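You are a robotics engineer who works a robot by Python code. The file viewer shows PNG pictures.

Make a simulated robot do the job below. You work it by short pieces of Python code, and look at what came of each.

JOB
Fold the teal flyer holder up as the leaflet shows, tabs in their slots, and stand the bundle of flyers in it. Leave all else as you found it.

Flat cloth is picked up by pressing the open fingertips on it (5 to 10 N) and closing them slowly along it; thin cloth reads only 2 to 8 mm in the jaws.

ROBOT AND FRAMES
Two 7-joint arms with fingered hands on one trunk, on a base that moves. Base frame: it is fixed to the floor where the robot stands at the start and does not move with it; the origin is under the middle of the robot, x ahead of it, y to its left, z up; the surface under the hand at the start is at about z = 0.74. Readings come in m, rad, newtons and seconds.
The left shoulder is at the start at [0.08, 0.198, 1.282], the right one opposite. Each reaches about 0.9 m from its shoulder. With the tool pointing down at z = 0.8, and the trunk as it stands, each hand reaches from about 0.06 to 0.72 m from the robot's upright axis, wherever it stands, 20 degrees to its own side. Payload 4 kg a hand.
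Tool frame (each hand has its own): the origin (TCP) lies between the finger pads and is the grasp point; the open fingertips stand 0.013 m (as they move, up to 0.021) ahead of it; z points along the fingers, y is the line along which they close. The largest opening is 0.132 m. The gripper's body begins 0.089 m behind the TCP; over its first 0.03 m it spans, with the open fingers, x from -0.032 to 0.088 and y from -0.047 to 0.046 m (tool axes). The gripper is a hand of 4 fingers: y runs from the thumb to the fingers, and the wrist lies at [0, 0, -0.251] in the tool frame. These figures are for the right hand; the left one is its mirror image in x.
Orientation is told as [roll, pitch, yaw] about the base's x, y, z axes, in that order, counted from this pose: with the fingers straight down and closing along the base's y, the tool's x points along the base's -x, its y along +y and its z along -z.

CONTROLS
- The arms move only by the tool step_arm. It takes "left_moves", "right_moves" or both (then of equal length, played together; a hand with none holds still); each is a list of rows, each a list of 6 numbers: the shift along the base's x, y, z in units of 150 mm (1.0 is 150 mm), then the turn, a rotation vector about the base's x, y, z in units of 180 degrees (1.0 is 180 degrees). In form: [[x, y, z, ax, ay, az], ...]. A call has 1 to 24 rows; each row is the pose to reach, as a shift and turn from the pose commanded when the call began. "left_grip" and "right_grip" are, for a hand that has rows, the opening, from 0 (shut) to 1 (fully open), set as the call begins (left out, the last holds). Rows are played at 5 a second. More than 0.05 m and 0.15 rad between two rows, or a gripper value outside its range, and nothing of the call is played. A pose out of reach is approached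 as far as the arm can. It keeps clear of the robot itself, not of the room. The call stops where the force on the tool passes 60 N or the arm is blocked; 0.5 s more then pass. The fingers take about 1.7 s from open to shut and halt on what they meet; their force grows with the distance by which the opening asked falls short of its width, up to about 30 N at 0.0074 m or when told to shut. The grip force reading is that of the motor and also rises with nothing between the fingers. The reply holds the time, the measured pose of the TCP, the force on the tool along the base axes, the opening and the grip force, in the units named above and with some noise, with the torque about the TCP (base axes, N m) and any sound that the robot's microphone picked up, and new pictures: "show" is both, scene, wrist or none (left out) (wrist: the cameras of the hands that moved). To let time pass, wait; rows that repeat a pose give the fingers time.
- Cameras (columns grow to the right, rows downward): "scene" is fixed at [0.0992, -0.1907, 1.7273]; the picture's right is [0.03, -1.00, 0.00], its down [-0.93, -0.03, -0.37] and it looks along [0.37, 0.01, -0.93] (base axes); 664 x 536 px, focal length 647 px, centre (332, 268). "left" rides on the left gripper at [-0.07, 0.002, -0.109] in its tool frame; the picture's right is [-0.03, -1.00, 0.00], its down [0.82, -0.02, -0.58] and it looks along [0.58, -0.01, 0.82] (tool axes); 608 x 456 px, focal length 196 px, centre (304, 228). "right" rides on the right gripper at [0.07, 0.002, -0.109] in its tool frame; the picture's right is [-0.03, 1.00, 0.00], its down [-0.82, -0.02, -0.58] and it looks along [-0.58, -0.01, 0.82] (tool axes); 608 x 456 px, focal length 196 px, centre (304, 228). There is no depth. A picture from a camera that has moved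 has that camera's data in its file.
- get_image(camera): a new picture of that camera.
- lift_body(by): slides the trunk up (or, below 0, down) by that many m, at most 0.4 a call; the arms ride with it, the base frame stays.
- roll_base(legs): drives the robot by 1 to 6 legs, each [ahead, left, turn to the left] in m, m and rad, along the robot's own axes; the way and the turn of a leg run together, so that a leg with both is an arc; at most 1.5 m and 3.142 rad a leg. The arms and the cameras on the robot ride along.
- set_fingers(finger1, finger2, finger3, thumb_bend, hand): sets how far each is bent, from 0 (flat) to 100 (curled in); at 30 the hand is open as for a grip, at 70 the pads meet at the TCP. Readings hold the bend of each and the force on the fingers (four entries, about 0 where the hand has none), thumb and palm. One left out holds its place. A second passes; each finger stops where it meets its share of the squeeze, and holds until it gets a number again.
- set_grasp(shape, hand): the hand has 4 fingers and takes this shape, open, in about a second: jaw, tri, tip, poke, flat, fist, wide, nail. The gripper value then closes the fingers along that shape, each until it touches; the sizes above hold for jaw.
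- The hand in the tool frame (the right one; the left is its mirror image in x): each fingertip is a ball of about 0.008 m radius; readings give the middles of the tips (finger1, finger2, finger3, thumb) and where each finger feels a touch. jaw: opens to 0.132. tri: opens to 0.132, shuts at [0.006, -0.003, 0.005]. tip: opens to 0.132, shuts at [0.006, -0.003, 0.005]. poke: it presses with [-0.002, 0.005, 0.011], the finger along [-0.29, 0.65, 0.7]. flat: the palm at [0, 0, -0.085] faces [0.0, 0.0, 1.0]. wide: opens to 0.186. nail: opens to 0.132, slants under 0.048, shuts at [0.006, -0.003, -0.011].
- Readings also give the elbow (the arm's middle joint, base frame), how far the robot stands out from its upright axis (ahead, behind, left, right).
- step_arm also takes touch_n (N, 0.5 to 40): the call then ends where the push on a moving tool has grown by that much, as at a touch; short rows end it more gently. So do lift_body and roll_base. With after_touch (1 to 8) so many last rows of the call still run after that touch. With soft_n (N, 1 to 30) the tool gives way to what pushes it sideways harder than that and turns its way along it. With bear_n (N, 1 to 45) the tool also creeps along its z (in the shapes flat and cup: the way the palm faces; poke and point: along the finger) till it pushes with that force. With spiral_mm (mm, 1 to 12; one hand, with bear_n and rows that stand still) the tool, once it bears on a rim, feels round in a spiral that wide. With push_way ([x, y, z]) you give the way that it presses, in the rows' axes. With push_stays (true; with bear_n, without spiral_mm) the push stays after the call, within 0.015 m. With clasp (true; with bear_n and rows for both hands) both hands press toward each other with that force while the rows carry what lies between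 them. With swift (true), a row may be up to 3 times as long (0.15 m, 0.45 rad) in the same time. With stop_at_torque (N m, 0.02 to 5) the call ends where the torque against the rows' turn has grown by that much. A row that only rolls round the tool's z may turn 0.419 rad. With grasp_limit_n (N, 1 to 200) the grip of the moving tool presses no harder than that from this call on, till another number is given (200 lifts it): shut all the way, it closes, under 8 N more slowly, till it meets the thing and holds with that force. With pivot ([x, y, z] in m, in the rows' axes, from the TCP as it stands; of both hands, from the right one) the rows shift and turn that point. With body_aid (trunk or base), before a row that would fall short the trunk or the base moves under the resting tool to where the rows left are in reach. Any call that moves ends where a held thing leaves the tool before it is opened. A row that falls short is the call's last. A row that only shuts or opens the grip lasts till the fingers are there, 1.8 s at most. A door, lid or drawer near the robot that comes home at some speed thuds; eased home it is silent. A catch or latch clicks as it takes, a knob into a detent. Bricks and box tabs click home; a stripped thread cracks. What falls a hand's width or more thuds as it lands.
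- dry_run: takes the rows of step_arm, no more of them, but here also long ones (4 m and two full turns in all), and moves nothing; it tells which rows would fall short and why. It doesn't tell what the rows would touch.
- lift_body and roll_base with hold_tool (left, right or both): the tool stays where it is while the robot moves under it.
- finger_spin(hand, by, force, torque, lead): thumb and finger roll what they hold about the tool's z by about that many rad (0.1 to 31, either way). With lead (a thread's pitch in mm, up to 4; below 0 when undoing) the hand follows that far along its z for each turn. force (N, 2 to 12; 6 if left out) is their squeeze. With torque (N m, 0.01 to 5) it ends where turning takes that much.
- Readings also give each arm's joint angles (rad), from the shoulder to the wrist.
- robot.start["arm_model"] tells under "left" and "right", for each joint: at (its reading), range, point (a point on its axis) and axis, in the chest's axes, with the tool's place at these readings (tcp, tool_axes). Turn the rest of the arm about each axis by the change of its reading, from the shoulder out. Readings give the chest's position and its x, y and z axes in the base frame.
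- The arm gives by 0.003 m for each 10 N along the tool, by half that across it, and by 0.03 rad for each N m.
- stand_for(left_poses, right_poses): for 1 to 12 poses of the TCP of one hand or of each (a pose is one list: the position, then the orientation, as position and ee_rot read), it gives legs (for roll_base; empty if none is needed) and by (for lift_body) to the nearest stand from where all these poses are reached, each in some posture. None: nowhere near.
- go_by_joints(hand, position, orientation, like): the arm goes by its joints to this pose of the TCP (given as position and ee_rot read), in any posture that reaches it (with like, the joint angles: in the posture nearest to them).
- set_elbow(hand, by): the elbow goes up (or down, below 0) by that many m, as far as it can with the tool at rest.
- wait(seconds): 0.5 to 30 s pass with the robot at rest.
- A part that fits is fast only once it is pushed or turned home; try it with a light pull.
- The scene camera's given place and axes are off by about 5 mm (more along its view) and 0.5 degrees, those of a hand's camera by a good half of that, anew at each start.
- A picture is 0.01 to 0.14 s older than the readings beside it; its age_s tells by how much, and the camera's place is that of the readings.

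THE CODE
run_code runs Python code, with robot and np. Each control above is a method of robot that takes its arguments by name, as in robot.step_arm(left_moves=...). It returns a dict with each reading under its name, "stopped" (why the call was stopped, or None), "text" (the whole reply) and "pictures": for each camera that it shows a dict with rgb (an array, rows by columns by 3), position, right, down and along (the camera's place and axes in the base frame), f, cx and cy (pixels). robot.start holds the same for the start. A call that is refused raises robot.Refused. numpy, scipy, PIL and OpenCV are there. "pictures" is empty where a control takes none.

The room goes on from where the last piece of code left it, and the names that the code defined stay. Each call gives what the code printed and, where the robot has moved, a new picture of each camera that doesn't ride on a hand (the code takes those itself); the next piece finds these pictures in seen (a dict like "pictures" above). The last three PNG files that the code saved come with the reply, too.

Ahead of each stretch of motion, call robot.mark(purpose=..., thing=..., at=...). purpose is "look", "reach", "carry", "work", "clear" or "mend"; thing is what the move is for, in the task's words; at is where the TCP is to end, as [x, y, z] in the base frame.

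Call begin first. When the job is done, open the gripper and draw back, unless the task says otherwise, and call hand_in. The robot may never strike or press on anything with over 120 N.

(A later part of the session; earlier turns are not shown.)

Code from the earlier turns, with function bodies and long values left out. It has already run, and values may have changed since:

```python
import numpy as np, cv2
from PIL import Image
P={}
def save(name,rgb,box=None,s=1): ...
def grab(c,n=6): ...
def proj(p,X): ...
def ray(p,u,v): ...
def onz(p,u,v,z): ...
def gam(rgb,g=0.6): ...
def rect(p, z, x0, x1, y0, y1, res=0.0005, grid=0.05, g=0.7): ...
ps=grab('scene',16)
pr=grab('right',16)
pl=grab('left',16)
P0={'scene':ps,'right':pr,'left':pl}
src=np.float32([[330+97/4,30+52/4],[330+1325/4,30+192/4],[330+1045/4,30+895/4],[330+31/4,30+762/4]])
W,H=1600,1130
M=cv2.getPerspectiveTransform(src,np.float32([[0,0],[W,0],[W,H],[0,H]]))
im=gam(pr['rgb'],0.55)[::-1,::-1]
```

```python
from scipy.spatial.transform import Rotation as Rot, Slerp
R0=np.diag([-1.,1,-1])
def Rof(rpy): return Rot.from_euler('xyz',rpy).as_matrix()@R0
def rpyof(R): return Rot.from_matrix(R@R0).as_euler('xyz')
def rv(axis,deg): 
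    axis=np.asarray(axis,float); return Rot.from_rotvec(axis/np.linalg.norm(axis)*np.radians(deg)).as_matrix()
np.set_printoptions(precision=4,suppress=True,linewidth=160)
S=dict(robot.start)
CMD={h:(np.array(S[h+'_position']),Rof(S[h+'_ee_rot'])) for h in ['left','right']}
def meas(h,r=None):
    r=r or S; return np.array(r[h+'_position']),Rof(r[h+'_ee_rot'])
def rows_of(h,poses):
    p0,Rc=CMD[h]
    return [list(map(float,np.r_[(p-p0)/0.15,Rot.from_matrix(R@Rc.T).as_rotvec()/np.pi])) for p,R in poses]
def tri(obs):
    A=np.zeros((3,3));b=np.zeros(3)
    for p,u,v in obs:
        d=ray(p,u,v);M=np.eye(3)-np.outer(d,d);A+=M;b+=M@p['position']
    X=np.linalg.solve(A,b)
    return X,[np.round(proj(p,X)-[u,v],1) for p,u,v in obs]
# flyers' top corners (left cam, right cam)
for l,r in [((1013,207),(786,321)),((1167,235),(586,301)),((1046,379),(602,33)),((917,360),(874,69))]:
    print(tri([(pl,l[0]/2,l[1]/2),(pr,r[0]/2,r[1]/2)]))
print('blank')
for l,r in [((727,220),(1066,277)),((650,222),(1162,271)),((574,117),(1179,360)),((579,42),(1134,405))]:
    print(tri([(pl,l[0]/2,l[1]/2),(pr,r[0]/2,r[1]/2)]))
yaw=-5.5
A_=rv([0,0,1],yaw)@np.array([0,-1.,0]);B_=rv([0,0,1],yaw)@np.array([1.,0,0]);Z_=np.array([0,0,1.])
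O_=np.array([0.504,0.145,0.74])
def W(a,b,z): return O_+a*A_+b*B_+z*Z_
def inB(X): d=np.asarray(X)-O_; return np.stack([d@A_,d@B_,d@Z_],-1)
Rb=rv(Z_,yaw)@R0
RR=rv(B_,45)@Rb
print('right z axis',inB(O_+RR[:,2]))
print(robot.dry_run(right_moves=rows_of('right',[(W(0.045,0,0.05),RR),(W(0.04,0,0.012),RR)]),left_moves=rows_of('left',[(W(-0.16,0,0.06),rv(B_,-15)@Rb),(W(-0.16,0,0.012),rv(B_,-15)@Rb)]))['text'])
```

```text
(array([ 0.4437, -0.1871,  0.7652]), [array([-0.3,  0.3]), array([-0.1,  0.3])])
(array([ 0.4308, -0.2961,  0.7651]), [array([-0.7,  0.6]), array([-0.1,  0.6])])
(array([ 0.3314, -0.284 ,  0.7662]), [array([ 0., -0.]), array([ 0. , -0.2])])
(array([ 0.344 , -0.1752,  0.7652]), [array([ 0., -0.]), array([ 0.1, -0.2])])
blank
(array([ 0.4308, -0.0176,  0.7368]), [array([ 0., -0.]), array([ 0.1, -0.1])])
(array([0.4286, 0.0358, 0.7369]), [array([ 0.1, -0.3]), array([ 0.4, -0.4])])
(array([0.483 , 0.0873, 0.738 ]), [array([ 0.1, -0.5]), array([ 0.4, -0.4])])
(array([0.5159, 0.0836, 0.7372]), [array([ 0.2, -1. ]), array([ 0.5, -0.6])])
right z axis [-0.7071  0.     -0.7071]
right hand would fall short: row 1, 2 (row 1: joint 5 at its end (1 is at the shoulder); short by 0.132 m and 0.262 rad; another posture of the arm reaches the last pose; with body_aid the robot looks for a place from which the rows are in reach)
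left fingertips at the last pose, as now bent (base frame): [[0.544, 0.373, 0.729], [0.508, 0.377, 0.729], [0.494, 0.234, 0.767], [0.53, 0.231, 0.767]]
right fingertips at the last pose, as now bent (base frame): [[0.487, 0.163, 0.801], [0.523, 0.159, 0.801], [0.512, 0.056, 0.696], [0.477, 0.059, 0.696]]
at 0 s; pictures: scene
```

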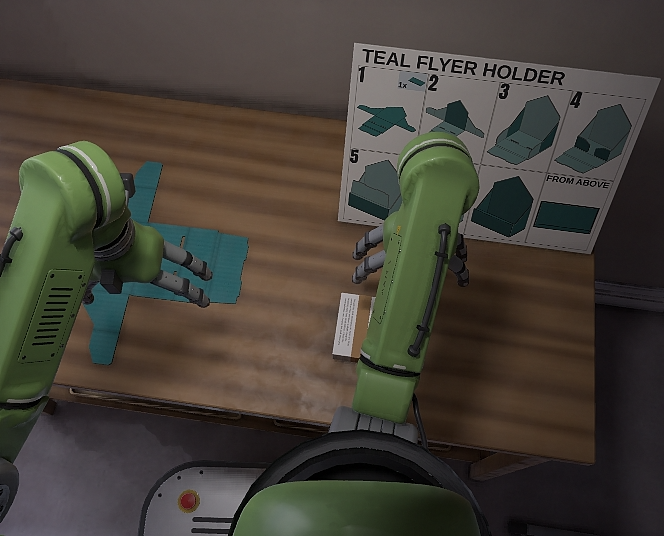

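```python
AM=robot.start['arm_model']
def chest(r=None):
    r=r or S; return np.array(r['chest position']),np.array(r['chest axes']).T
def rod(k,t):
    K=np.array([[0,-k[2],k[1]],[k[2],0,-k[0]],[-k[1],k[0],0]]); return np.eye(3)+np.sin(t)*K+(1-np.cos(t))*K@K
AMn={h:dict(at=np.array(AM[h]['at']),pt=np.array(AM[h]['point']),ax=np.array(AM[h]['axis'])/np.linalg.norm(AM[h]['axis'],axis=1)[:,None],rg=np.array(AM[h]['range']),tcp=np.array(AM[h]['tcp']),R=np.array(AM[h]['tool_axes']).T) for h in AM}
def fk(h,q,ch=None):
    m=AMn[h]; cp,cR=ch or chest()
    R=cR.copy();t=cp.copy();pts=[];axs=[]
    for i in range(7):
        pts.append(R@m['pt'][i]+t);axs.append(R@m['ax'][i])
        Ri=rod(m['ax'][i],q[i]-m['at'][i]); t=t+R@(m['pt'][i]-Ri@m['pt'][i]); R=R@Ri
    return R@m['tcp']+t,R@m['R'],np.array(pts),np.array(axs)
def ik(h,p,R,q0,ch=None,it=80,mar=0.02):
    q=np.array(q0,float);rg=AMn[h]['rg'];lo=rg[:,0]+mar;hi=rg[:,1]-mar
    for k in range(it):
        x,Rx,pts,axs=fk(h,q,ch)
        e=np.r_[p-x,0.3*Rot.from_matrix(R@Rx.T).as_rotvec()]
        if np.linalg.norm(e)<2e-4 and k>0: break
        J=np.r_[np.cross(axs,x-pts).T,0.3*axs.T]
        free=np.ones(7,bool)
        for _ in range(4):
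            Jf=J*free; dq=Jf.T@np.linalg.solve(Jf@Jf.T+1e-4*np.eye(6),e)
            bad=((q<=lo+1e-9)&(dq<0))|((q>=hi-1e-9)&(dq>0))
            if not bad.any(): break
            free&=~bad
        q=np.clip(q+dq*min(1,0.3/max(1e-9,abs(dq).max())),lo,hi)
    return q,np.linalg.norm(e)
for h in ['left','right']: print(fk(h,S[h+'_joint angles'])[0],S[h+'_position'])
for h,a in [('right',0.04),('left',-0.16),('left',0.0)]:
  print(h,a)
  for tb in [0,-20,-40]:   # lean of wrist toward the robot (neg) 
    for ta in ([0,15,30,40,50,60] if h=='right' else [30,15,0,-15,-30,-45,-60]):
        R=rv(B_,ta)@rv(A_,-tb)@Rb
        q=S[h+'_joint angles']
        p=W(a,0,0.012 if a else 0.15)
        sl=Slerp([0,1],Rot.from_matrix([CMD[h][1],R]))
        for s in np.linspace(0.2,1,5): q,e=ik(h,CMD[h][0]*(1-s)+p*s,sl(s).as_matrix(),q)
        print(tb,ta,np.round(inB(O_+R[:,2]),2),np.round(q,2),round(e,3))
```

```text
[0.381  0.0635 0.9468] [0.3826, 0.0638, 0.9448]
[ 0.4439 -0.2844  0.8759] [0.4469, -0.2843, 0.8761]
right 0.04
0 0 [ 0.  0. -1.] [-0.62  0.61 -0.07  1.1   2.47  2.01  1.62] 0.0
0 15 [-0.26  0.   -0.97] [-0.52  0.45 -0.06  1.31  2.75  1.88  1.6 ] 0.0
0 30 [-0.5   0.   -0.87] [-0.47  0.35 -0.08  1.57  2.84  1.94  1.55] 0.052
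0 40 [-0.64  0.   -0.77] [-0.45  0.41 -0.25  1.75  2.84  2.    1.54] 0.097
0 50 [-0.77  0.   -0.64] [-0.4   0.27 -0.02  1.78  2.84  2.16  1.46] 0.149
0 60 [-0.87  0.   -0.5 ] [-0.32  0.32 -0.1   1.9   2.84  2.37  1.3 ] 0.2
-20 0 [ 0.    0.34 -0.94] [-0.75  0.37 -0.02  1.37  2.33  1.79  1.85] 0.0
-20 15 [-0.24  0.34 -0.91] [-0.65  0.24 -0.04  1.55  2.62  1.57  1.9 ] 0.0
-20 30 [-0.47  0.34 -0.81] [-0.59  0.13 -0.03  1.66  2.84  1.39  1.96] 0.023
-20 40 [-0.6   0.34 -0.72] [-0.63  0.21 -0.31  1.89  2.84  1.32  2.1 ] 0.063
-20 50 [-0.72  0.34 -0.6 ] [-0.7   0.18 -0.42  1.95  2.84  1.04  2.38] 0.097
-20 60 [-0.81  0.34 -0.47] [-0.76  0.1  -0.43  1.75  2.84  0.37  2.9 ] 0.117
-40 0 [ 0.    0.64 -0.77] [-0.89  0.24 -0.07  1.46  2.11  1.5   2.19] 0.0
-40 15 [-0.2   0.64 -0.74] [-0.81  0.13 -0.1   1.61  2.34  1.24  2.33] 0.0
-40 30 [-0.38  0.64 -0.66] [-0.73  0.05 -0.13  1.69  2.6   0.94  2.46] 0.0
-40 40 [-0.49  0.64 -0.59] [-0.67  0.07 -0.28  1.75  2.81  0.71  2.49] 0.0
-40 50 [-0.59  0.64 -0.49] [-0.67  0.12 -0.43  1.78  2.84  0.47  2.71] 0.016
-40 60 [-0.66  0.64 -0.38] [-0.67  0.1  -0.43  1.68  2.84  0.18  2.98] 0.026
left -0.16
0 30 [-0.5   0.   -0.87] [-0.04 -0.05  0.72  0.91  2.02  1.88 -2.22] 0.0
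0 15 [-0.26  0.   -0.97] [ 0.1  -0.03  0.73  0.95  2.25  1.94 -2.41] 0.0
0 0 [ 0.  0. -1.] [ 0.24  0.04  0.7   0.92  2.46  2.03 -2.58] 0.0
0 -15 [ 0.26  0.   -0.97] [ 0.37  0.17  0.62  0.8   2.65  2.11 -2.74] 0.0
0 -30 [ 0.5   0.   -0.87] [ 0.47  0.37  0.47  0.62  2.83  2.16 -2.88] 0.0
0 -45 [ 0.71 -0.   -0.71] [ 0.53  0.84 -0.43  1.03  2.84  2.37 -2.98] 0.03
0 -60 [ 0.87 -0.   -0.5 ] [ 0.55  0.74 -0.3   1.01  2.84  2.56 -2.98] 0.086
-20 30 [-0.47  0.34 -0.81] [-0.01 -0.29  0.6   1.33  2.24  1.47 -2.11] 0.0
-20 15 [-0.24  0.34 -0.91] [ 0.16 -0.26  0.59  1.38  2.53  1.56 -2.32] 0.0
-20 0 [ 0.    0.34 -0.94] [ 0.31 -0.18  0.57  1.34  2.77  1.69 -2.5 ] 0.0
-20 -15 [ 0.24  0.34 -0.91] [ 0.44  0.37 -0.36  1.8   2.84  2.   -2.67] 0.015
-20 -30 [ 0.47  0.34 -0.81] [ 0.54  0.31 -0.07  1.56  2.84  2.32 -2.85] 0.051
-20 -45 [ 0.66  0.34 -0.66] [ 0.63  0.51 -0.31  1.54  2.84  2.56 -2.98] 0.078
-20 -60 [ 0.81  0.34 -0.47] [ 0.67  0.56 -0.37  1.51  2.84  2.74 -2.98] 0.112
-40 30 [-0.38  0.64 -0.66] [ 0.1  -0.42  0.41  1.56  2.54  0.9  -2.04] 0.0
-40 15 [-0.2   0.64 -0.74] [ 0.23 -0.06 -0.21  1.95  2.84  1.11 -2.29] 0.007
-40 0 [ 0.    0.64 -0.77] [ 0.26  0.13 -0.43  2.08  2.84  1.38 -2.28] 0.049
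-40 -15 [ 0.2   0.64 -0.74] [ 0.38  0.23 -0.4   2.13  2.84  1.86 -2.46] 0.094
-40 -30 [ 0.38  0.64 -0.66] [ 0.55  0.32 -0.36  2.07  2.84  2.3  -2.69] 0.132
-40 -45 [ 0.54  0.64 -0.54] [ 0.74  0.37 -0.29  1.85  2.84  2.67 -2.98] 0.153
-40 -60 [ 0.66  0.64 -0.38] [ 0.79  0.4  -0.3   1.76  2.84  2.84 -2.98] 0.17
left 0.0
0 30 [-0.5   0.   -0.87] [-0.4  -0.14  1.25  0.68  1.64  2.48 -2.39] 0.0
0 15 [-0.26  0.   -0.97] [-0.27 -0.18  1.25  0.83  1.87  2.51 -2.48] 0.0
0 0 [ 0.  0. -1.] [-0.12 -0.18  1.21  0.93  2.11  2.56 -2.57] 0.0
0 -15 [ 0.26  0.   -0.97] [ 0.03 -0.14  1.12  0.98  2.36  2.6  -2.65] 0.0
0 -30 [ 0.5   0.   -0.87] [ 0.17 -0.07  0.99  0.98  2.6   2.64 -2.72] 0.0
0 -45 [ 0.71 -0.   -0.71] [ 0.28  0.02  0.84  0.94  2.84  2.66 -2.78] 0.0
0 -60 [ 0.87 -0.   -0.5 ] [ 0.35  0.18  0.6   0.92  2.84  2.84 -2.98] 0.024
-20 30 [-0.47  0.34 -0.81] [-0.46 -0.4   1.08  1.26  1.81  2.13 -2.19] 0.0
-20 15 [-0.24  0.34 -0.91] [-0.3  -0.4   1.02  1.42  2.08  2.15 -2.26] 0.0
-20 0 [ 0.    0.34 -0.94] [-0.13 -0.36  0.93  1.53  2.36  2.18 -2.31] 0.0
-20 -15 [ 0.24  0.34 -0.91] [ 0.05 -0.3   0.83  1.58  2.66  2.21 -2.35] 0.0
-20 -30 [ 0.47  0.34 -0.81] [ 0.21  0.26 -0.21  2.12  2.84  2.4  -2.41] 0.001
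-20 -45 [ 0.66  0.34 -0.66] [ 0.32  0.29 -0.13  2.02  2.84  2.71 -2.58] 0.048
-20 -60 [ 0.81  0.34 -0.47] [ 0.4   0.48 -0.43  2.    2.84  2.84 -2.72] 0.085
-40 30 [-0.38  0.64 -0.66] [-0.48 -0.53  0.77  1.69  1.99  1.65 -1.94] 0.0
-40 15 [-0.2   0.64 -0.74] [-0.32 -0.51  0.68  1.85  2.3   1.63 -1.98] 0.0
-40 0 [ 0.    0.64 -0.77] [-0.14 -0.46  0.59  1.94  2.63  1.63 -2.02] 0.0
-40 -15 [ 0.2   0.64 -0.74] [ 0.02 -0.01 -0.21  2.38  2.84  1.79 -2.08] 0.008
-40 -30 [ 0.38  0.64 -0.66] [ 0.09  0.12 -0.28  2.44  2.84  2.06 -2.06] 0.059
-40 -45 [ 0.54  0.64 -0.54] [ 0.2   0.28 -0.37  2.51  2.84  2.4  -2.11] 0.112
-40 -60 [ 0.66  0.64 -0.38] [ 0.42  0.38 -0.41  2.44  2.84  2.83 -2.39] 0.158
at 0 s; pictures: none, as the robot has not moved
```

```python
from scipy.interpolate import PchipInterpolator
from scipy.spatial.transform import RotationSpline
def dense(keys,n=200):
    ps=np.array([k[0] for k in keys]);Rs=Rot.from_matrix([k[1] for k in keys])
    d=np.maximum(np.linalg.norm(np.diff(ps,axis=0),axis=1)/0.05,(Rs[1:]*Rs[:-1].inv()).magnitude()/0.15)+1e-4
    t=np.r_[0,np.cumsum(d)]
    f=PchipInterpolator(t,ps); g=Slerp(t,Rs)
    return t[-1],(lambda s:(f(s*t[-1]),g(np.clip(s*t[-1],0,t[-1])).as_matrix()))
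def ok_steps(h,poses,lim=0.96):
    pp=[CMD[h]]+poses
    return all(np.linalg.norm(b[0]-a[0])<0.05*lim and Rot.from_matrix(b[1]@a[1].T).magnitude()<0.15*lim for a,b in zip(pp,pp[1:]))
def plan(left=None,right=None,n=None,ease=0.5):
    K={h:dense([CMD[h]]+k) for h,k in [('left',left),('right',right)] if k}
    n=n or 1
    while True:
        s=np.arange(1,n+1)/n; s=(1-ease)*s+ease*(3*s**2-2*s**3)
        out={h:[K[h][1](x) for x in s] for h in K}
        if all(ok_steps(h,out[h]) for h in out): return out
        n+=1
def brief(r,hs=('left','right')):
    print('t',r['time'],'stopped',r['stopped'])
    for h in hs:
        p,R=meas(h,r)
        print(h,'abz',np.round(inB(p)*1000,1),'err',np.round((inB(p)-inB(CMD[h][0]))*1000,1),'dR %.3f'%Rot.from_matrix(R@CMD[h][1].T).magnitude(),'F',np.round(inB(O_+np.array(r[h+'_contact_force'])),1),'w',r[h+'_gripper_width'],'ff',r[h+'_finger forces'],'q',np.round(r[h+'_joint angles'],2))
    for l in r['text'].split('\n'):
        if not any(l.startswith(x) for x in ['time','left_position','right_position','left_ee','right_ee','left_contact_force','right_contact_force','left_torque','right_torque','left_gripper_w','right_gripper_w','left_finger_f','right_finger_f','left_finger f','right_finger f','left_shape','right_shape','left_bend','right_bend','left_fingertips','right_fingertips','left_joint','right_joint','left_elbow','right_elbow','trunk tr','robot x','stands out','chest']): print('  >',l)
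def play(pl_,quiet=False,**kw):
    global S
    n=len(next(iter(pl_.values())))
    for i in range(0,n,24):
        args={h+'_moves':rows_of(h,pl_[h][i:i+24]) for h in pl_}
        r=robot.step_arm(**args,**kw); S=r
        for h in pl_:
            CMD[h]=meas(h,r) if (r['stopped'] or 'bear_n' in kw or 'soft_n' in kw) else pl_[h][i:i+24][-1]
        if r['stopped']: break
    if not quiet: brief(r)
    return r
def dry(pl_):
    n=len(next(iter(pl_.values()))); idx=np.unique(np.linspace(0,n-1,min(n,24)).round().astype(int))
    print(robot.dry_run(**{h+'_moves':rows_of(h,[pl_[h][i] for i in idx]) for h in pl_})['text'])
def tips(h,r=None):
    r=r or S; p,R=meas(h,r); return p+np.array(r[h+'_fingertips'])@R.T
RR=rv(B_,28)@rv(A_,32)@Rb
RL=rv(B_,-10)@Rb
pp=plan(left=[(W(-0.165,0,0.06),RL)],right=[(W(0.16,-0.01,0.11),Slerp([0,1],Rot.from_matrix([CMD['right'][1],RR]))(0.7).as_matrix()),(W(0.045,0,0.05),RR)])
print(len(pp['left'])); dry(pp)
robot.mark(purpose='reach',thing='back panel and floor of the teal flyer holder',at=list(map(float,W(-0.165,0,0.06))))
S=robot.set_grasp(shape='nail',hand='left'); print(S['text'])
```

```text
11
every row is in reach
left fingertips at the last pose, as now bent (base frame): [[0.544, 0.38, 0.783], [0.509, 0.383, 0.783], [0.494, 0.238, 0.809], [0.53, 0.235, 0.809]]
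right fingertips at the last pose, as now bent (base frame): [[0.493, 0.173, 0.813], [0.523, 0.161, 0.829], [0.51, 0.032, 0.76], [0.481, 0.043, 0.743]]
time: 0.9
left_position: [0.3825, 0.0639, 0.9448]
left_ee_rot: [0.0, 0.003, 0.001]
left_contact_force: [-1.3, -0.3, 0.1]
left_torque: [0.0, -0.03, 0.01]
left_gripper_width: 0.1319
left_finger_force: 0.0
left_shape: nail
left_bend: [30.0, 30.0, 30.0, 30.0]
left_finger forces: [0.0, 0.0, 0.0, 0.0, 0.0, 0.0]
left_fingertips: [[-0.0181, 0.0739, 0.0048], [0.0177, 0.074, 0.0043], [0.018, -0.0741, 0.0046], [-0.0182, -0.0741, 0.0046]]
left_joint angles: [-0.415, -0.735, 1.663, 1.131, 1.847, 2.861, -2.452]
left_elbow: [0.1195, 0.1782, 1.0835]
right_position: [0.4468, -0.2847, 0.8764]
right_ee_rot: [0.0, 0.001, 0.0]
right_contact_force: [0.1, 0.7, 0.0]
right_torque: [0.0, 0.02, -0.02]
right_gripper_width: 0.1319
right_finger_force: 0.1
right_shape: jaw
right_bend: [30.0, 30.0, 30.0, 30.0]
right_finger forces: [0.0, 0.0, 0.1, 0.0, 0.1, 0.1]
right_fingertips: [[0.018, 0.0729, 0.0051], [-0.0187, 0.0748, 0.0047], [-0.0183, -0.0736, 0.0045], [0.0179, -0.0741, 0.0053]]
right_joint angles: [0.234, -0.283, 0.988, 1.354, 1.847, 2.861, 0.042]
right_elbow: [0.1639, -0.2201, 1.0156]
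trunk travel left (down, up): [-0.691, 0.149]
robot x, y, heading: [-0.0007, 0.0005, 0.001]
stands out: [0.495, 0.275, 0.317, 0.367]
chest position: [0.0007, -0.0012, 1.2821]
chest axes: [[1.0, 0.0, -0.0015], [0.0, 1.0, 0.0004], [0.0015, -0.0004, 1.0]]
at 1 s; pictures: scene
```

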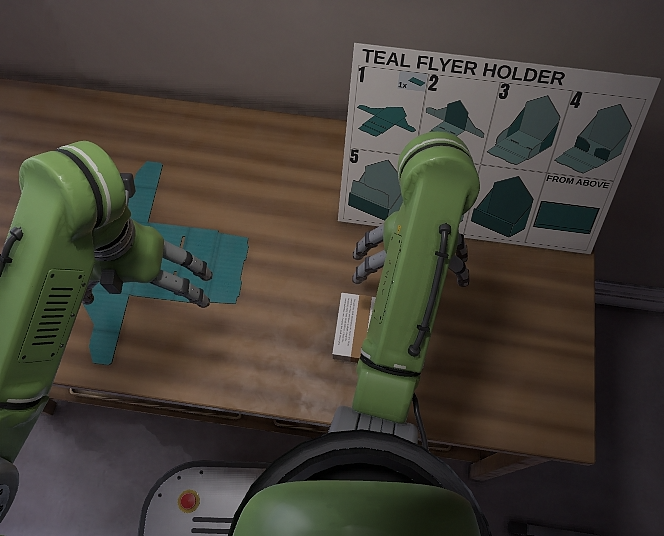

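```python
r=play(pp,left_grip=0.25,right_grip=0.02)
print(r['left_fingertips'],r['left_bend'],r['right_fingertips'])
print(inB(tips('left')),inB(tips('right')))
def look(cams=('left','right'),s=2,g=0.65,n=4):
    for c in cams:
        P[c]=grab(c,n); save(c+'.png',gam(P[c]['rgb'],g),None,s)
look(('scene','left','right'))
P1=dict(P)
```

```text
t 4.5 stopped None
left abz [-167.7    0.2   61.7] err [-2.7  0.2  1.7] dR 0.005 F [-0.2  0.7 -0.1] w 0.0322 ff [0.1, 0.0, 0.1, 0.1, 0.1, 0.0] q [ 0.34  0.    0.99  0.69  2.53  2.19 -2.75]
right abz [45.1 -0.7 49.9] err [ 0.1 -0.7 -0.1] dR 0.007 F [-0.5  0.9  1. ] w 0.0464 ff [0.0, 0.0, 0.0, 0.0, 0.0, 0.0] q [-0.65 -0.1   0.24  1.65  2.72  1.25  2.12]
  > left joints allow a turn about the tool's z of: [0.349, -5.934]
  > right joints allow a turn about the tool's z of: [0.873, -5.061]
[[-0.0183, 0.0238, -0.0103], [0.0183, 0.0237, -0.0115], [0.0185, -0.0234, -0.0117], [-0.018, -0.0248, -0.0114]] [65.0, 65.0, 65.0, 49.0] [[0.0176, 0.0312, 0.0061], [-0.0174, 0.0306, 0.0051], [-0.0178, -0.0296, 0.0057], [0.0175, -0.0343, 0.0063]]
[[-0.193   0.0184  0.0677]
 [-0.1929 -0.0182  0.0689]
 [-0.1466 -0.0182  0.0773]
 [-0.1454  0.0183  0.0773]] [[ 0.0108 -0.0125  0.0518]
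 [ 0.0203  0.0168  0.0685]
 [ 0.0733  0.0175  0.04  ]
 [ 0.0686 -0.0123  0.021 ]]
at 6 s; pictures: scene, scene.png, left.png, right.png
```

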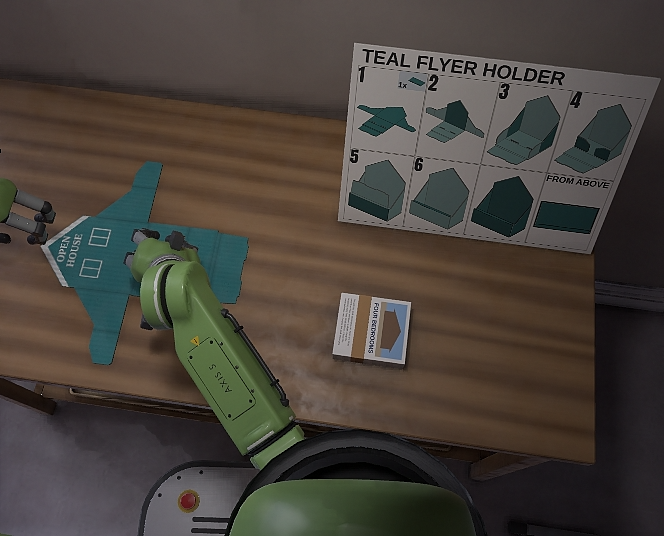

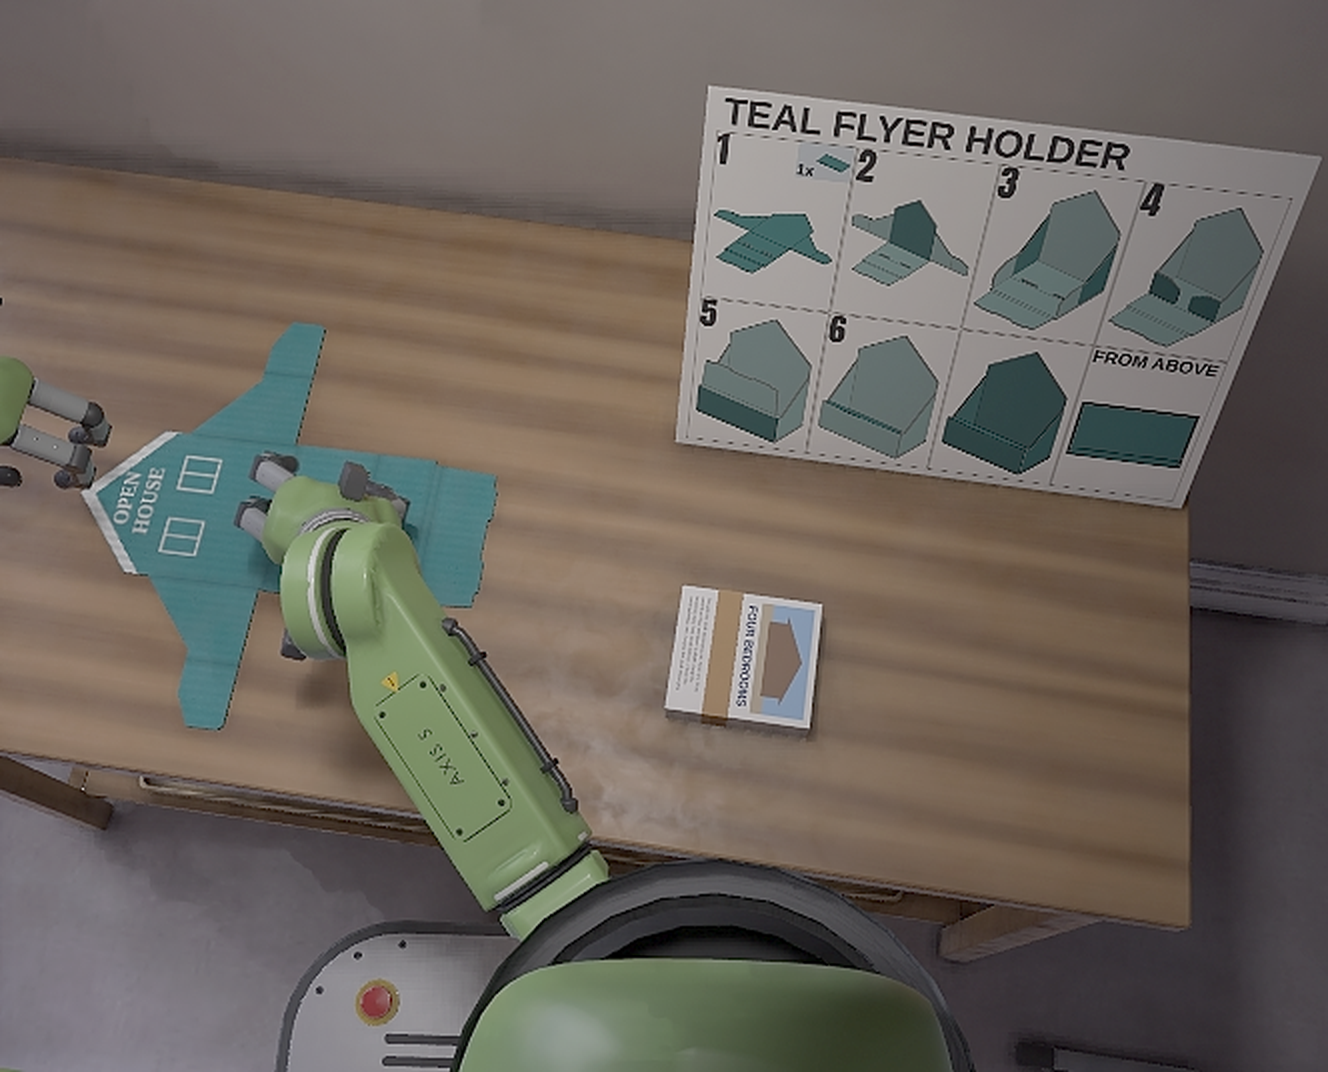

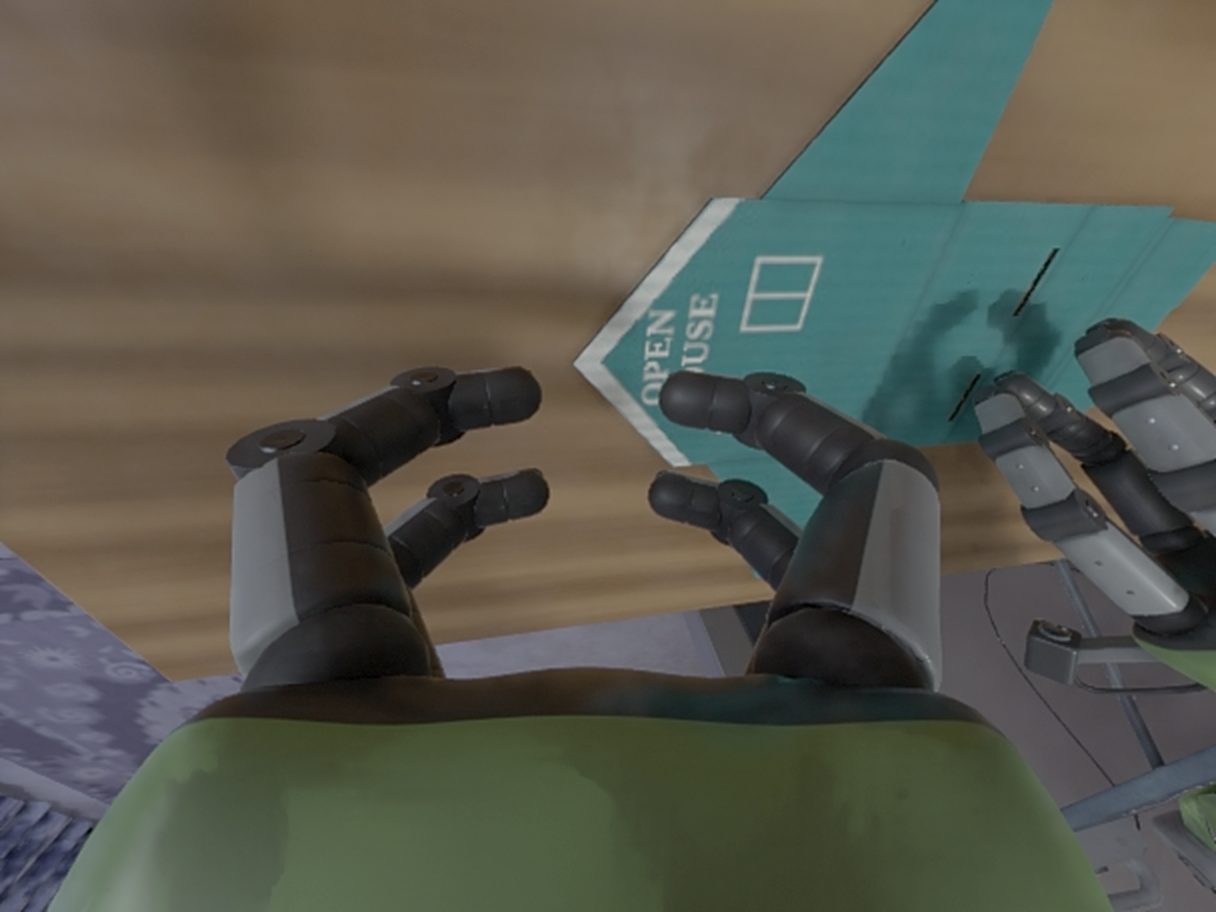

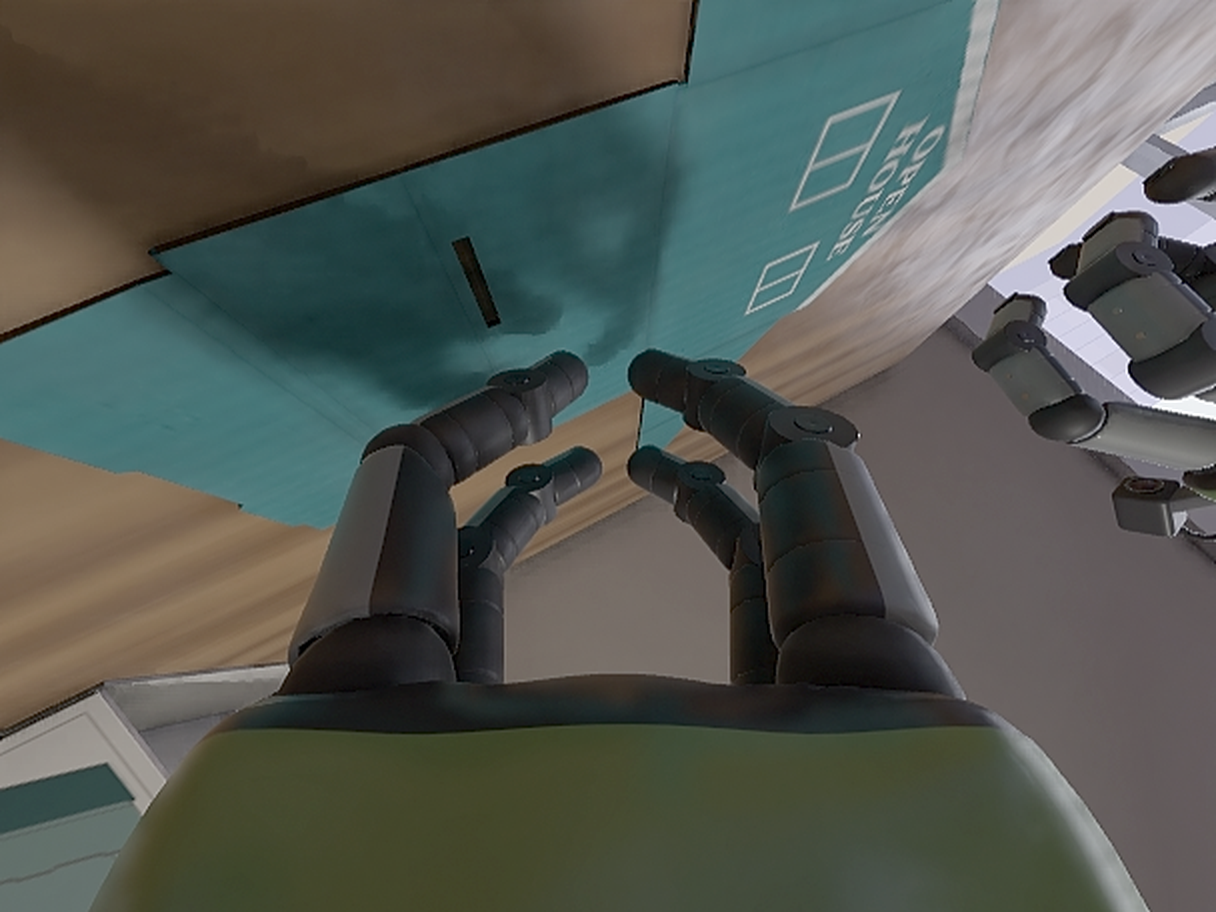

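```python
def now():
    global S
    r=robot.get_image(camera='scene'); 
    if 'left_position' in r: S=r
    return r
r=now(); print(r.keys()); 
if 'left_position' in r: brief(r); print(r['left_fingertips'],r['left_bend'],r['right_fingertips'],r['right_bend'])
def in_tool_plane(h,p,u,v,x):
    t,R=meas(h); o=R.T@(p['position']-t); d=R.T@ray(p,u,v); return o+d*(x-o[0])/d[0]
print('left near fingers')
for nm,u,v,x in [('pip',283,441,-0.029),('dip',423,380,-0.027),('tip',515,395,-0.018),('dipT',775,385,-0.027),('tipT',686,398,-0.018),('dipfar',454,488,0.009),('tipfar',527,492,0.018)]:
    print(nm,in_tool_plane('left',P['left'],u/2,v/2,x))
print('right')
for nm,u,v,x in [('pip',813,425,0.029),('dip',715,370,0.027),('tip',652,374,0.018),('dipT',517,380,0.027),('tipT',563,375,0.018),('pipfar',470,548,-0.007)]:
    print(nm,in_tool_plane('right',P['right'],u/2,v/2,x))
save('a.png',gam(P['left']['rgb'],0.5),(190,160,430,290),6)
save('b.png',gam(P['right']['rgb'],0.5),(460,50,608,290),5)
def rectB(p,z,a0,a1,b0,b1,res=0.0003,grid=0.02,g=0.7):
    # rows: b from b1 down ; cols: a from a0 to a1
    bs=np.arange(b1,b0,-res); as_=np.arange(a0,a1,res)
    Bm,Am=np.meshgrid(bs,as_,indexing='ij')
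    X=O_+Am[...,None]*A_+Bm[...,None]*B_+z*Z_
    uv=proj(p,X).astype(np.float32)
    im=gam(cv2.remap(p['rgb'],uv[...,0]-0.5,uv[...,1]-0.5,cv2.INTER_CUBIC),g).copy()
    for b in np.arange(np.ceil(b0/grid)*grid,b1,grid):
        r=int(round((b1-b)/res)); cv2.putText(im,'%d'%round(b*1000),(2,r+4),0,0.4,(255,255,0),1)
        for a in np.arange(np.ceil(a0/grid)*grid,a1,grid):
            cv2.drawMarker(im,(int(round((a-a0)/res)),r),(255,255,0),cv2.MARKER_CROSS,5,1)
    for a in np.arange(np.ceil(a0/grid)*grid,a1,grid):
        cv2.putText(im,'%d'%round(a*1000),(int(round((a-a0)/res))-12,12),0,0.4,(255,255,0),1)
    return im
Image.fromarray(np.vstack([rectB(P[c],-0.002,-0.2,0.2,-0.09,0.09) for c in ['left','right']])).save('c.png')
```

```text
dict_keys(['stopped', 'text', 'taken', 'pictures'])
left near fingers
pip [-0.029   0.0574 -0.0485]
dip [-0.027   0.045  -0.0175]
tip [-0.018   0.0255 -0.0066]
dipT [-0.027  -0.0428 -0.0155]
tipT [-0.018 -0.023 -0.006]
dipfar [ 0.009   0.0452 -0.0158]
tipfar [ 0.018   0.0255 -0.0065]
right
pip [ 0.029   0.0399 -0.0428]
dip [ 0.027   0.0283 -0.0109]
tip [0.018  0.0138 0.0079]
dipT [ 0.027  -0.0233 -0.0144]
tipT [ 0.018  -0.0144  0.0086]
pipfar [-0.007  -0.0358 -0.0404]
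at 6 s; pictures: a.png, b.png, c.png
```

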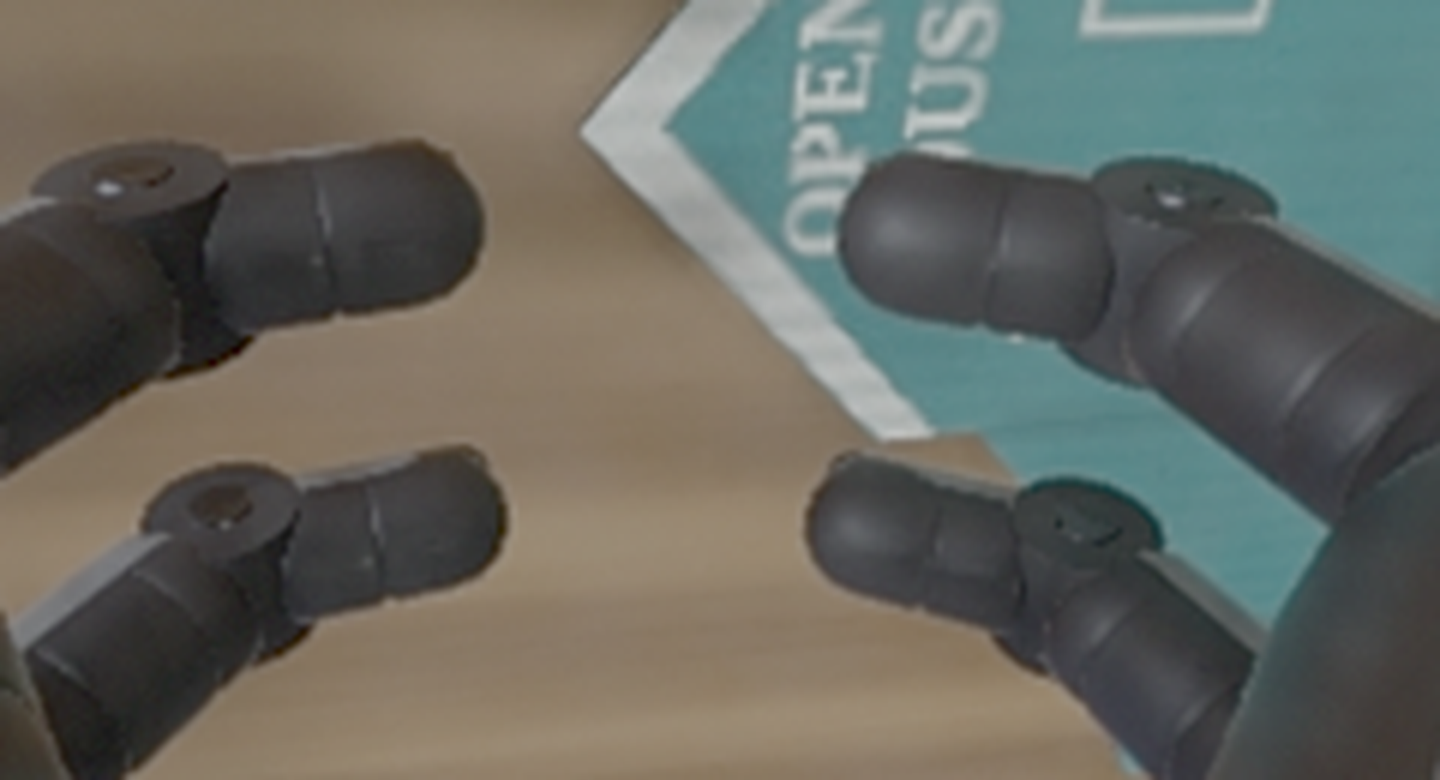

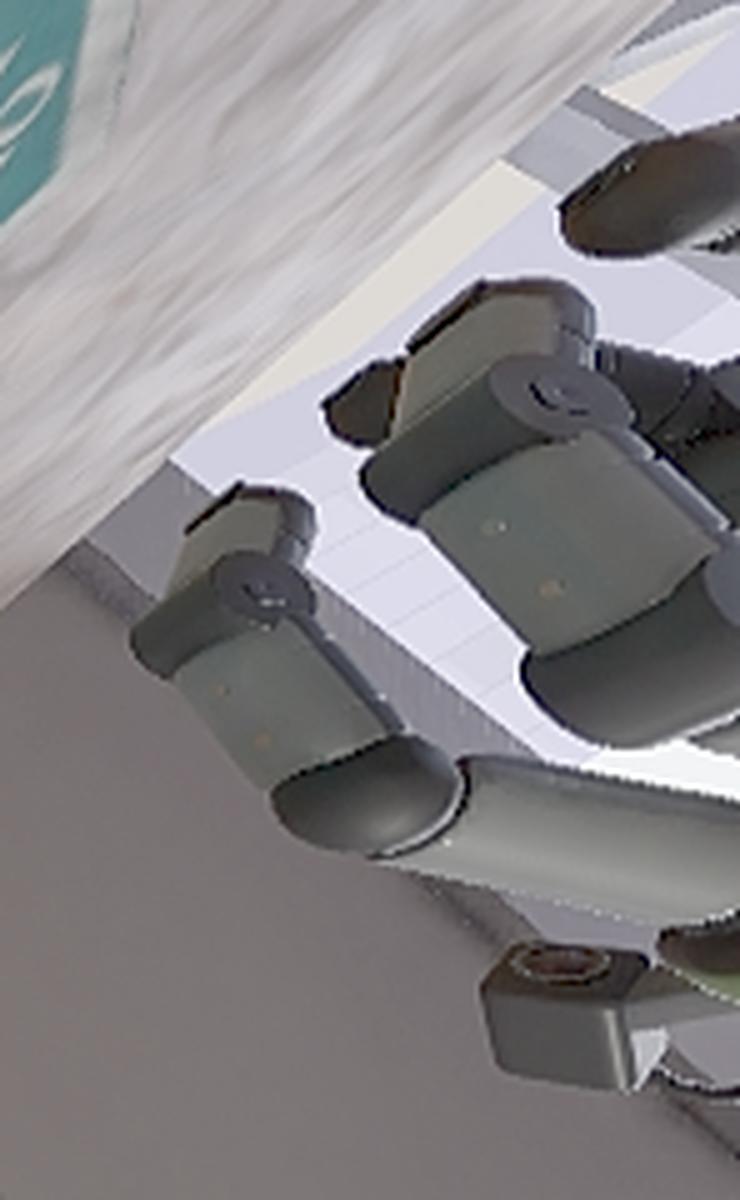

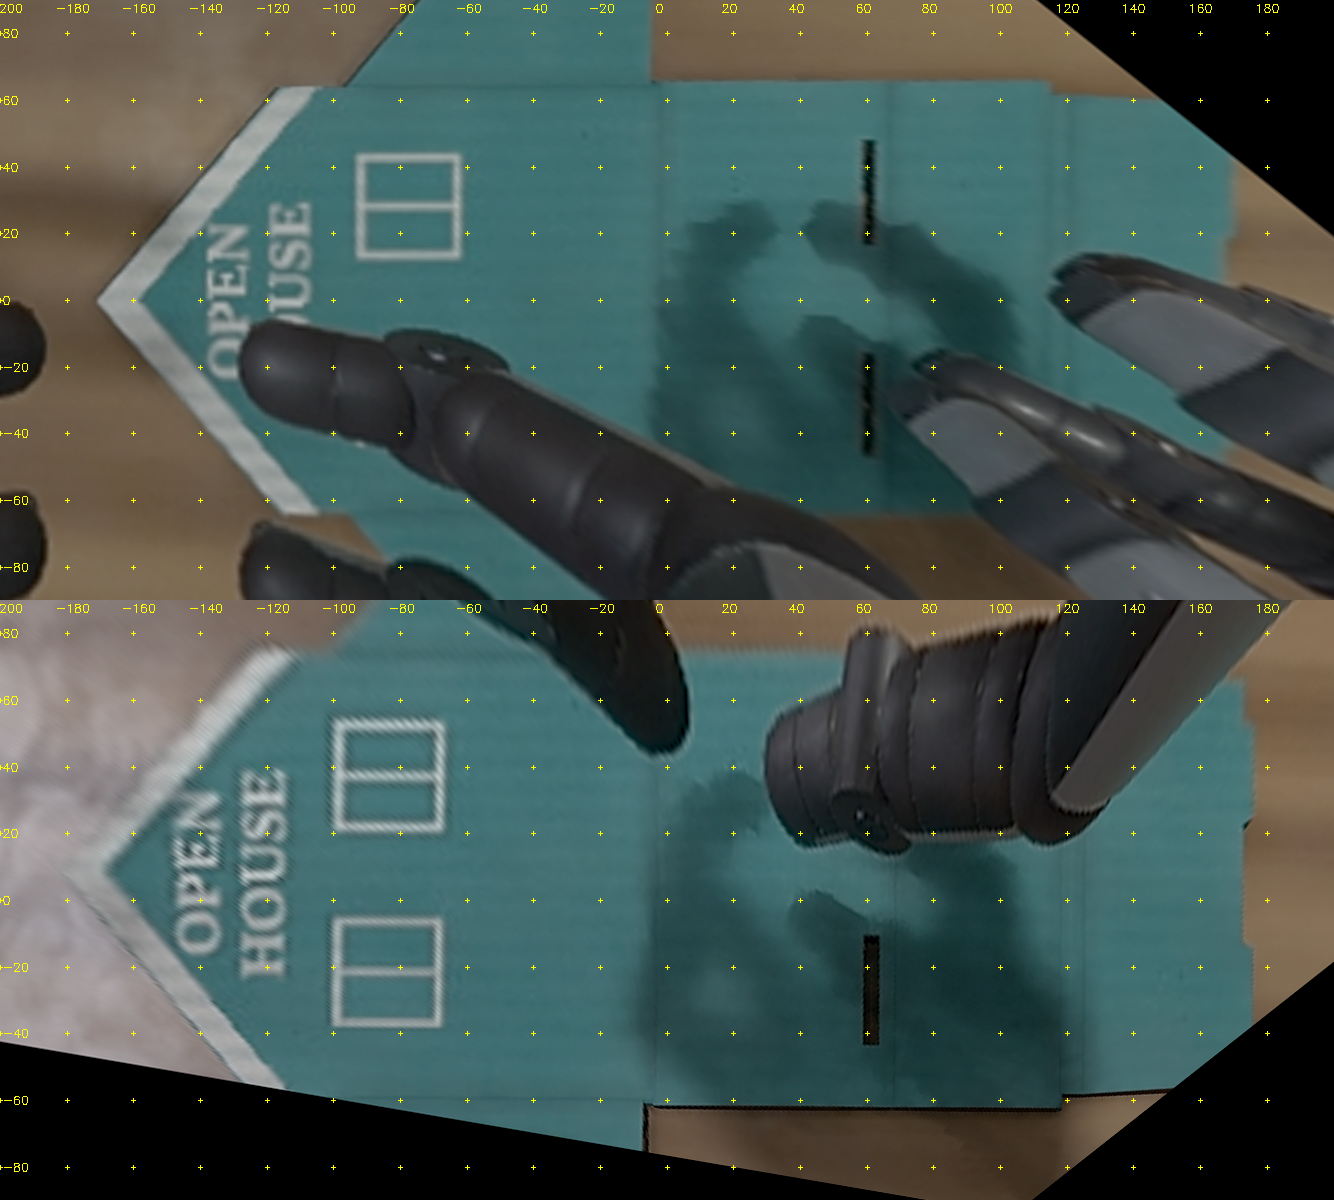

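```python
from scipy.optimize import least_squares
def u0(p,c,r): return proj(p,[0.70-r*0.0003,0.33-c*0.0003,0.742])
def u1(p,c,r): return proj(p,W(-0.2+c*0.0003,0.09-r*0.0003,-0.002))
OBS=[]
def add(cam,p,f,L):
    for nm,sg,c,r in L: OBS.append((cam,p,nm,sg,f(p,c,r)))
add('left',P0['left'],u0,[('peak',0,49,600),('sh',-1,213,831),('j',-1,580,869),('f',-1,978,908),('i',-1,1153,901),('s2',-1,802,834),('s1',-1,811,727),('s1',1,822,621),('w',-1,349,723),('e',-1,447,1243)])
add('right',P0['right'],u0,[('j',1,651,440),('f',1,1043,479),('f',-1,1000,907),('i',-1,1172,901),('s2',1,855,515),('s1',1,846,620),('s1',-1,833,726),('e',1,588,47)])
add('scene',P0['scene'],u0,[('j',1,654,444),('j',-1,610,879),('f',1,1053,483),('i',1,1222,523),('i',-1,1187,911),('s2',1,864,523),('e',1,592,48),('e',-1,478,1257)])
add('left',P1['left'],u1,[('peak',0,97,300),('sh',1,279,87),('sh',-1,285,514),('j',1,652,83),('f',1,1050,80),('s2',1,869,140),('s1',1,869,245),('s1',-1,868,352),('s2',-1,868,457),('w',1,409,207)])
add('right',P1['right'],u1,[('j',-1,646,505),('f',-1,1061,507),('s1',-1,871,335),('s2',-1,871,444),('w',1,389,175),('w',-1,388,372),('sh',1,262,50)])
add('scene',P1['scene'],lambda p,c,r:np.array([c/2,r/2]),[('peak',0,82,493),('sh',1,168,432),('sh',-1,126,572),('w',1,199.5,475),('w',-1,181.5,537)])
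names=['peak','sh','j','f','i','s1','s2','w','e']
init=dict(peak=(-.17,0),sh=(-.115,.064),j=(-.003,.065),f=(.115,.065),i=(.167,.058),s1=(.061,.016),s2=(.061,.048),w=(-.078,.028),e=(-.033,.18))
def corr(p,d):
    Rc=np.array([p['right'],p['down'],p['along']]).T
    q=dict(p); q['position']=p['position']+Rc@d[:3]; Rn=Rc@Rot.from_rotvec(d[3:]).as_matrix()
    q['right'],q['down'],q['along']=Rn.T; return q
cams=['left','right','scene']
pL1,RL1=meas('left');TL=tips('left')
def res(x):
    d={c:x[6*i:6*i+6] for i,c in enumerate(cams)}; o=x[18:21]; yw=x[21]; dims=x[22:].reshape(-1,2)
    a=rv(Z_,yw)@[0,-1,0];b=rv(Z_,yw)@[1,0,0]; out=[]
    for cam,p,nm,sg,uv in OBS:
        k=dims[names.index(nm)]; out+=list((proj(corr(p,d[cam]),o+k[0]*a+sg*k[1]*b)-uv)/0.5)
    for X,uv in zip(TL,[(515,395),(527,492),(671,494),(686,398)]): out+=list((proj(corr(P1['left'],d['left']),X)-np.array(uv)/2)/3)
    for c in cams:
        s=1.7 if c=='scene' else 1
        out+=list(d[c][:3]/(0.003*s))+list(d[c][3:]/(0.005*s))
    out+=[(dims[2,0]+0.003)/1e-4,dims[0,1]/1e-4]
    return np.array(out)
x0=np.r_[np.zeros(18),O_,yaw,np.array([init[n] for n in names]).ravel()]
sol=least_squares(res,x0,x_scale=0.001,loss='soft_l1');x=sol.x
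print(np.round(sol.fun,1));print(x[:18].reshape(3,6));print(x[18:22]);print(dict(zip(names,np.round(x[22:].reshape(-1,2)*1000,1).tolist())))
CAL={c:x[6*i:6*i+6] for i,c in enumerate(cams)}
```

```text
[-0.1  0.3  0.3 -0.5  0.5  0.3 -0.5  0.1 -1.   0.2 -0.2 -0.9  0.1  0.9 -0.3  0.2 -0.1  0.1  0.3 -0.1  0.6  0.7  0.   0.9  0.1  0.2 -0.6  0.3  0.1 -0.6  0.4
 -0.1 -0.7 -0.3 -0.3  0.2 -0.5  0.3  0.4  0.2 -0.3 -0.4  0.5 -0.3 -0.4  0.  -0.1  0.3  0.   0.3 -0.5 -0.1  0.1  0.6  3.5 -0.3 -0.9 -0.2  1.3 -1.   0.3  0.5
  0.2 -0.  -0.3 -0.  -0.4  0.2 -0.4  0.  -0.6 -0.3  1.   1.  -0.1  0.2 -0.2  0.2 -0.3 -0.3  0.  -1.4 -0.7 -0.8  0.7 -1.2  0.  -0.2 -0.  -0.5 -0.3  0.5  0.4
 -0.   0.7 -0.1 -0.2 -0.5 -0.1  0.3 -0.5  0.4  0.2 -0.   0.5  0.7 -0.8 -1.2  0.4  0.9 -0.5 -0.2 -1.4  0.4  0.4 -0.1 -0.5 -0.1  0.1 -0.1 -0.4  0.5 -0.  -0. ]
[[ 0.0015  0.0021 -0.0023 -0.0062  0.0019  0.0046]
 [-0.0016 -0.0005 -0.0042  0.0022  0.0018 -0.0004]
 [-0.0026 -0.0006  0.0003 -0.001  -0.0035  0.0042]]
[ 0.5019  0.1442  0.7418 -5.6509]
{'peak': [-170.3, -0.0], 'sh': [-114.4, 64.2], 'j': [-3.0, 65.5], 'f': [117.6, 65.7], 'i': [170.0, 58.6], 's1': [62.3, 16.3], 's2': [62.5, 47.9], 'w': [-76.9, 28.1], 'e': [-32.5, 182.1]}
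at 6 s; pictures: none, as the robot has not moved
```

```python
yaw=-5.65;O_=np.array([0.5019,0.1442,0.74])
A_=rv(Z_,yaw)@np.array([0,-1.,0]);B_=rv(Z_,yaw)@np.array([1.,0,0]);Rb=rv(Z_,yaw)@R0
_grab=grab
def grab(c,n=4): return corr(_grab(c,n),CAL[c])
def V(a,b,z): return a*A_+b*B_+z*Z_
pk=np.array([-0.1703,0]);sh=np.array([-0.1144,-0.0642]);e2=(sh-pk)/np.linalg.norm(sh-pk)
E_=V(e2[0],e2[1],0); N_=V(-e2[1],e2[0],0)   # along the near roof edge; inward normal
print(inB(O_+E_),inB(O_+N_))
EM=W(*(pk+e2*0.036),0)     # middle of the two nails on the edge
ang=np.degrees(np.arctan2(N_@B_,N_@A_))
RLn=rv(Z_,ang)@Rb
RLn=rv(np.cross(Z_,N_),-4)@RLn
tipm=np.array([0,0.029,-0.011])
pL=EM-N_*0.016+Z_*0.014-RLn@tipm
print(ang,inB(pL),inB(O_+RLn[:,1]),inB(O_+RLn[:,2]), inB(pL+RLn@np.array([0,-0.029,-0.011])))
RR=rv(B_,28)@rv(A_,32)@Rb
pR=W(0.054,0,0.0018+0.008+0.005)-RR@np.array([0.018,-0.009,0.005])
print(inB(pR))
pp=plan(left=[(pL,RLn)],right=[(pR,RR)],n=7)
dry(pp)
robot.mark(purpose='reach',thing='roof edge of the back panel, and the floor panel',at=list(map(float,pL)))
r=play(pp,left_grip=0.32,right_grip=0.0,grasp_limit_n=10)
print(r['left_fingertips'],r['right_fingertips']);print(inB(tips('left')),inB(tips('right')))
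look()
```

```text
[ 0.6567 -0.7542  0.    ] [0.7542 0.6567 0.    ]
41.046627490190446 [-0.1363 -0.0182  0.005 ] [-0.7523 -0.6551 -0.0698] [ 0.0526  0.0458 -0.9976] [-0.1151  0.0003  0.018 ]
[0.0525 0.0126 0.0312]
every row is in reach
left fingertips at the last pose, as now bent (base frame): [[0.497, 0.313, 0.755], [0.468, 0.292, 0.755], [0.496, 0.253, 0.759], [0.526, 0.273, 0.759]]
right fingertips at the last pose, as now bent (base frame): [[0.498, 0.111, 0.764], [0.528, 0.099, 0.781], [0.526, 0.078, 0.77], [0.496, 0.087, 0.752]]
t 7.4 stopped None
left abz [-136.   -18.     6.7] err [0.3 0.2 1.7] dR 0.003 F [ 0.5  0.2 -0.2] w 0.0413 ff [0.0, 0.0, 0.0, 0.0, 0.1, 0.0] q [ 0.24 -0.16  0.86  0.96  2.55  1.99 -1.84]
right abz [53.6 12.  31.2] err [ 1.1 -0.6  0. ] dR 0.009 F [-0.1  0.3 -0.5] w 0.0001 ff [0.0, 0.1, 0.0, 0.0, 0.1, 0.0] q [-0.61 -0.08  0.21  1.6   2.77  1.18  2.1 ]
  > left joints allow a turn about the tool's z of: [1.222, -4.887]
  > right joints allow a turn about the tool's z of: [0.873, -5.061]
[[-0.0177, 0.0287, -0.0109], [0.0188, 0.0289, -0.0118], [0.0171, -0.0283, -0.0105], [-0.0172, -0.0304, -0.0115]] [[0.0176, 0.0048, 0.0052], [-0.0178, 0.0068, 0.0057], [-0.0183, -0.005, 0.0051], [0.0177, -0.0063, 0.0059]]
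[[-0.1698 -0.0239  0.0156]
 [-0.146  -0.0516  0.0164]
 [-0.104  -0.0129  0.0191]
 [-0.125   0.0143  0.0203]] [[ 0.043  -0.0003  0.0214]
 [ 0.0496  0.0302  0.0383]
 [ 0.0604  0.0303  0.0335]
 [ 0.0525  0.0001  0.0156]]
at 7 s; pictures: scene, left.png, right.png
```

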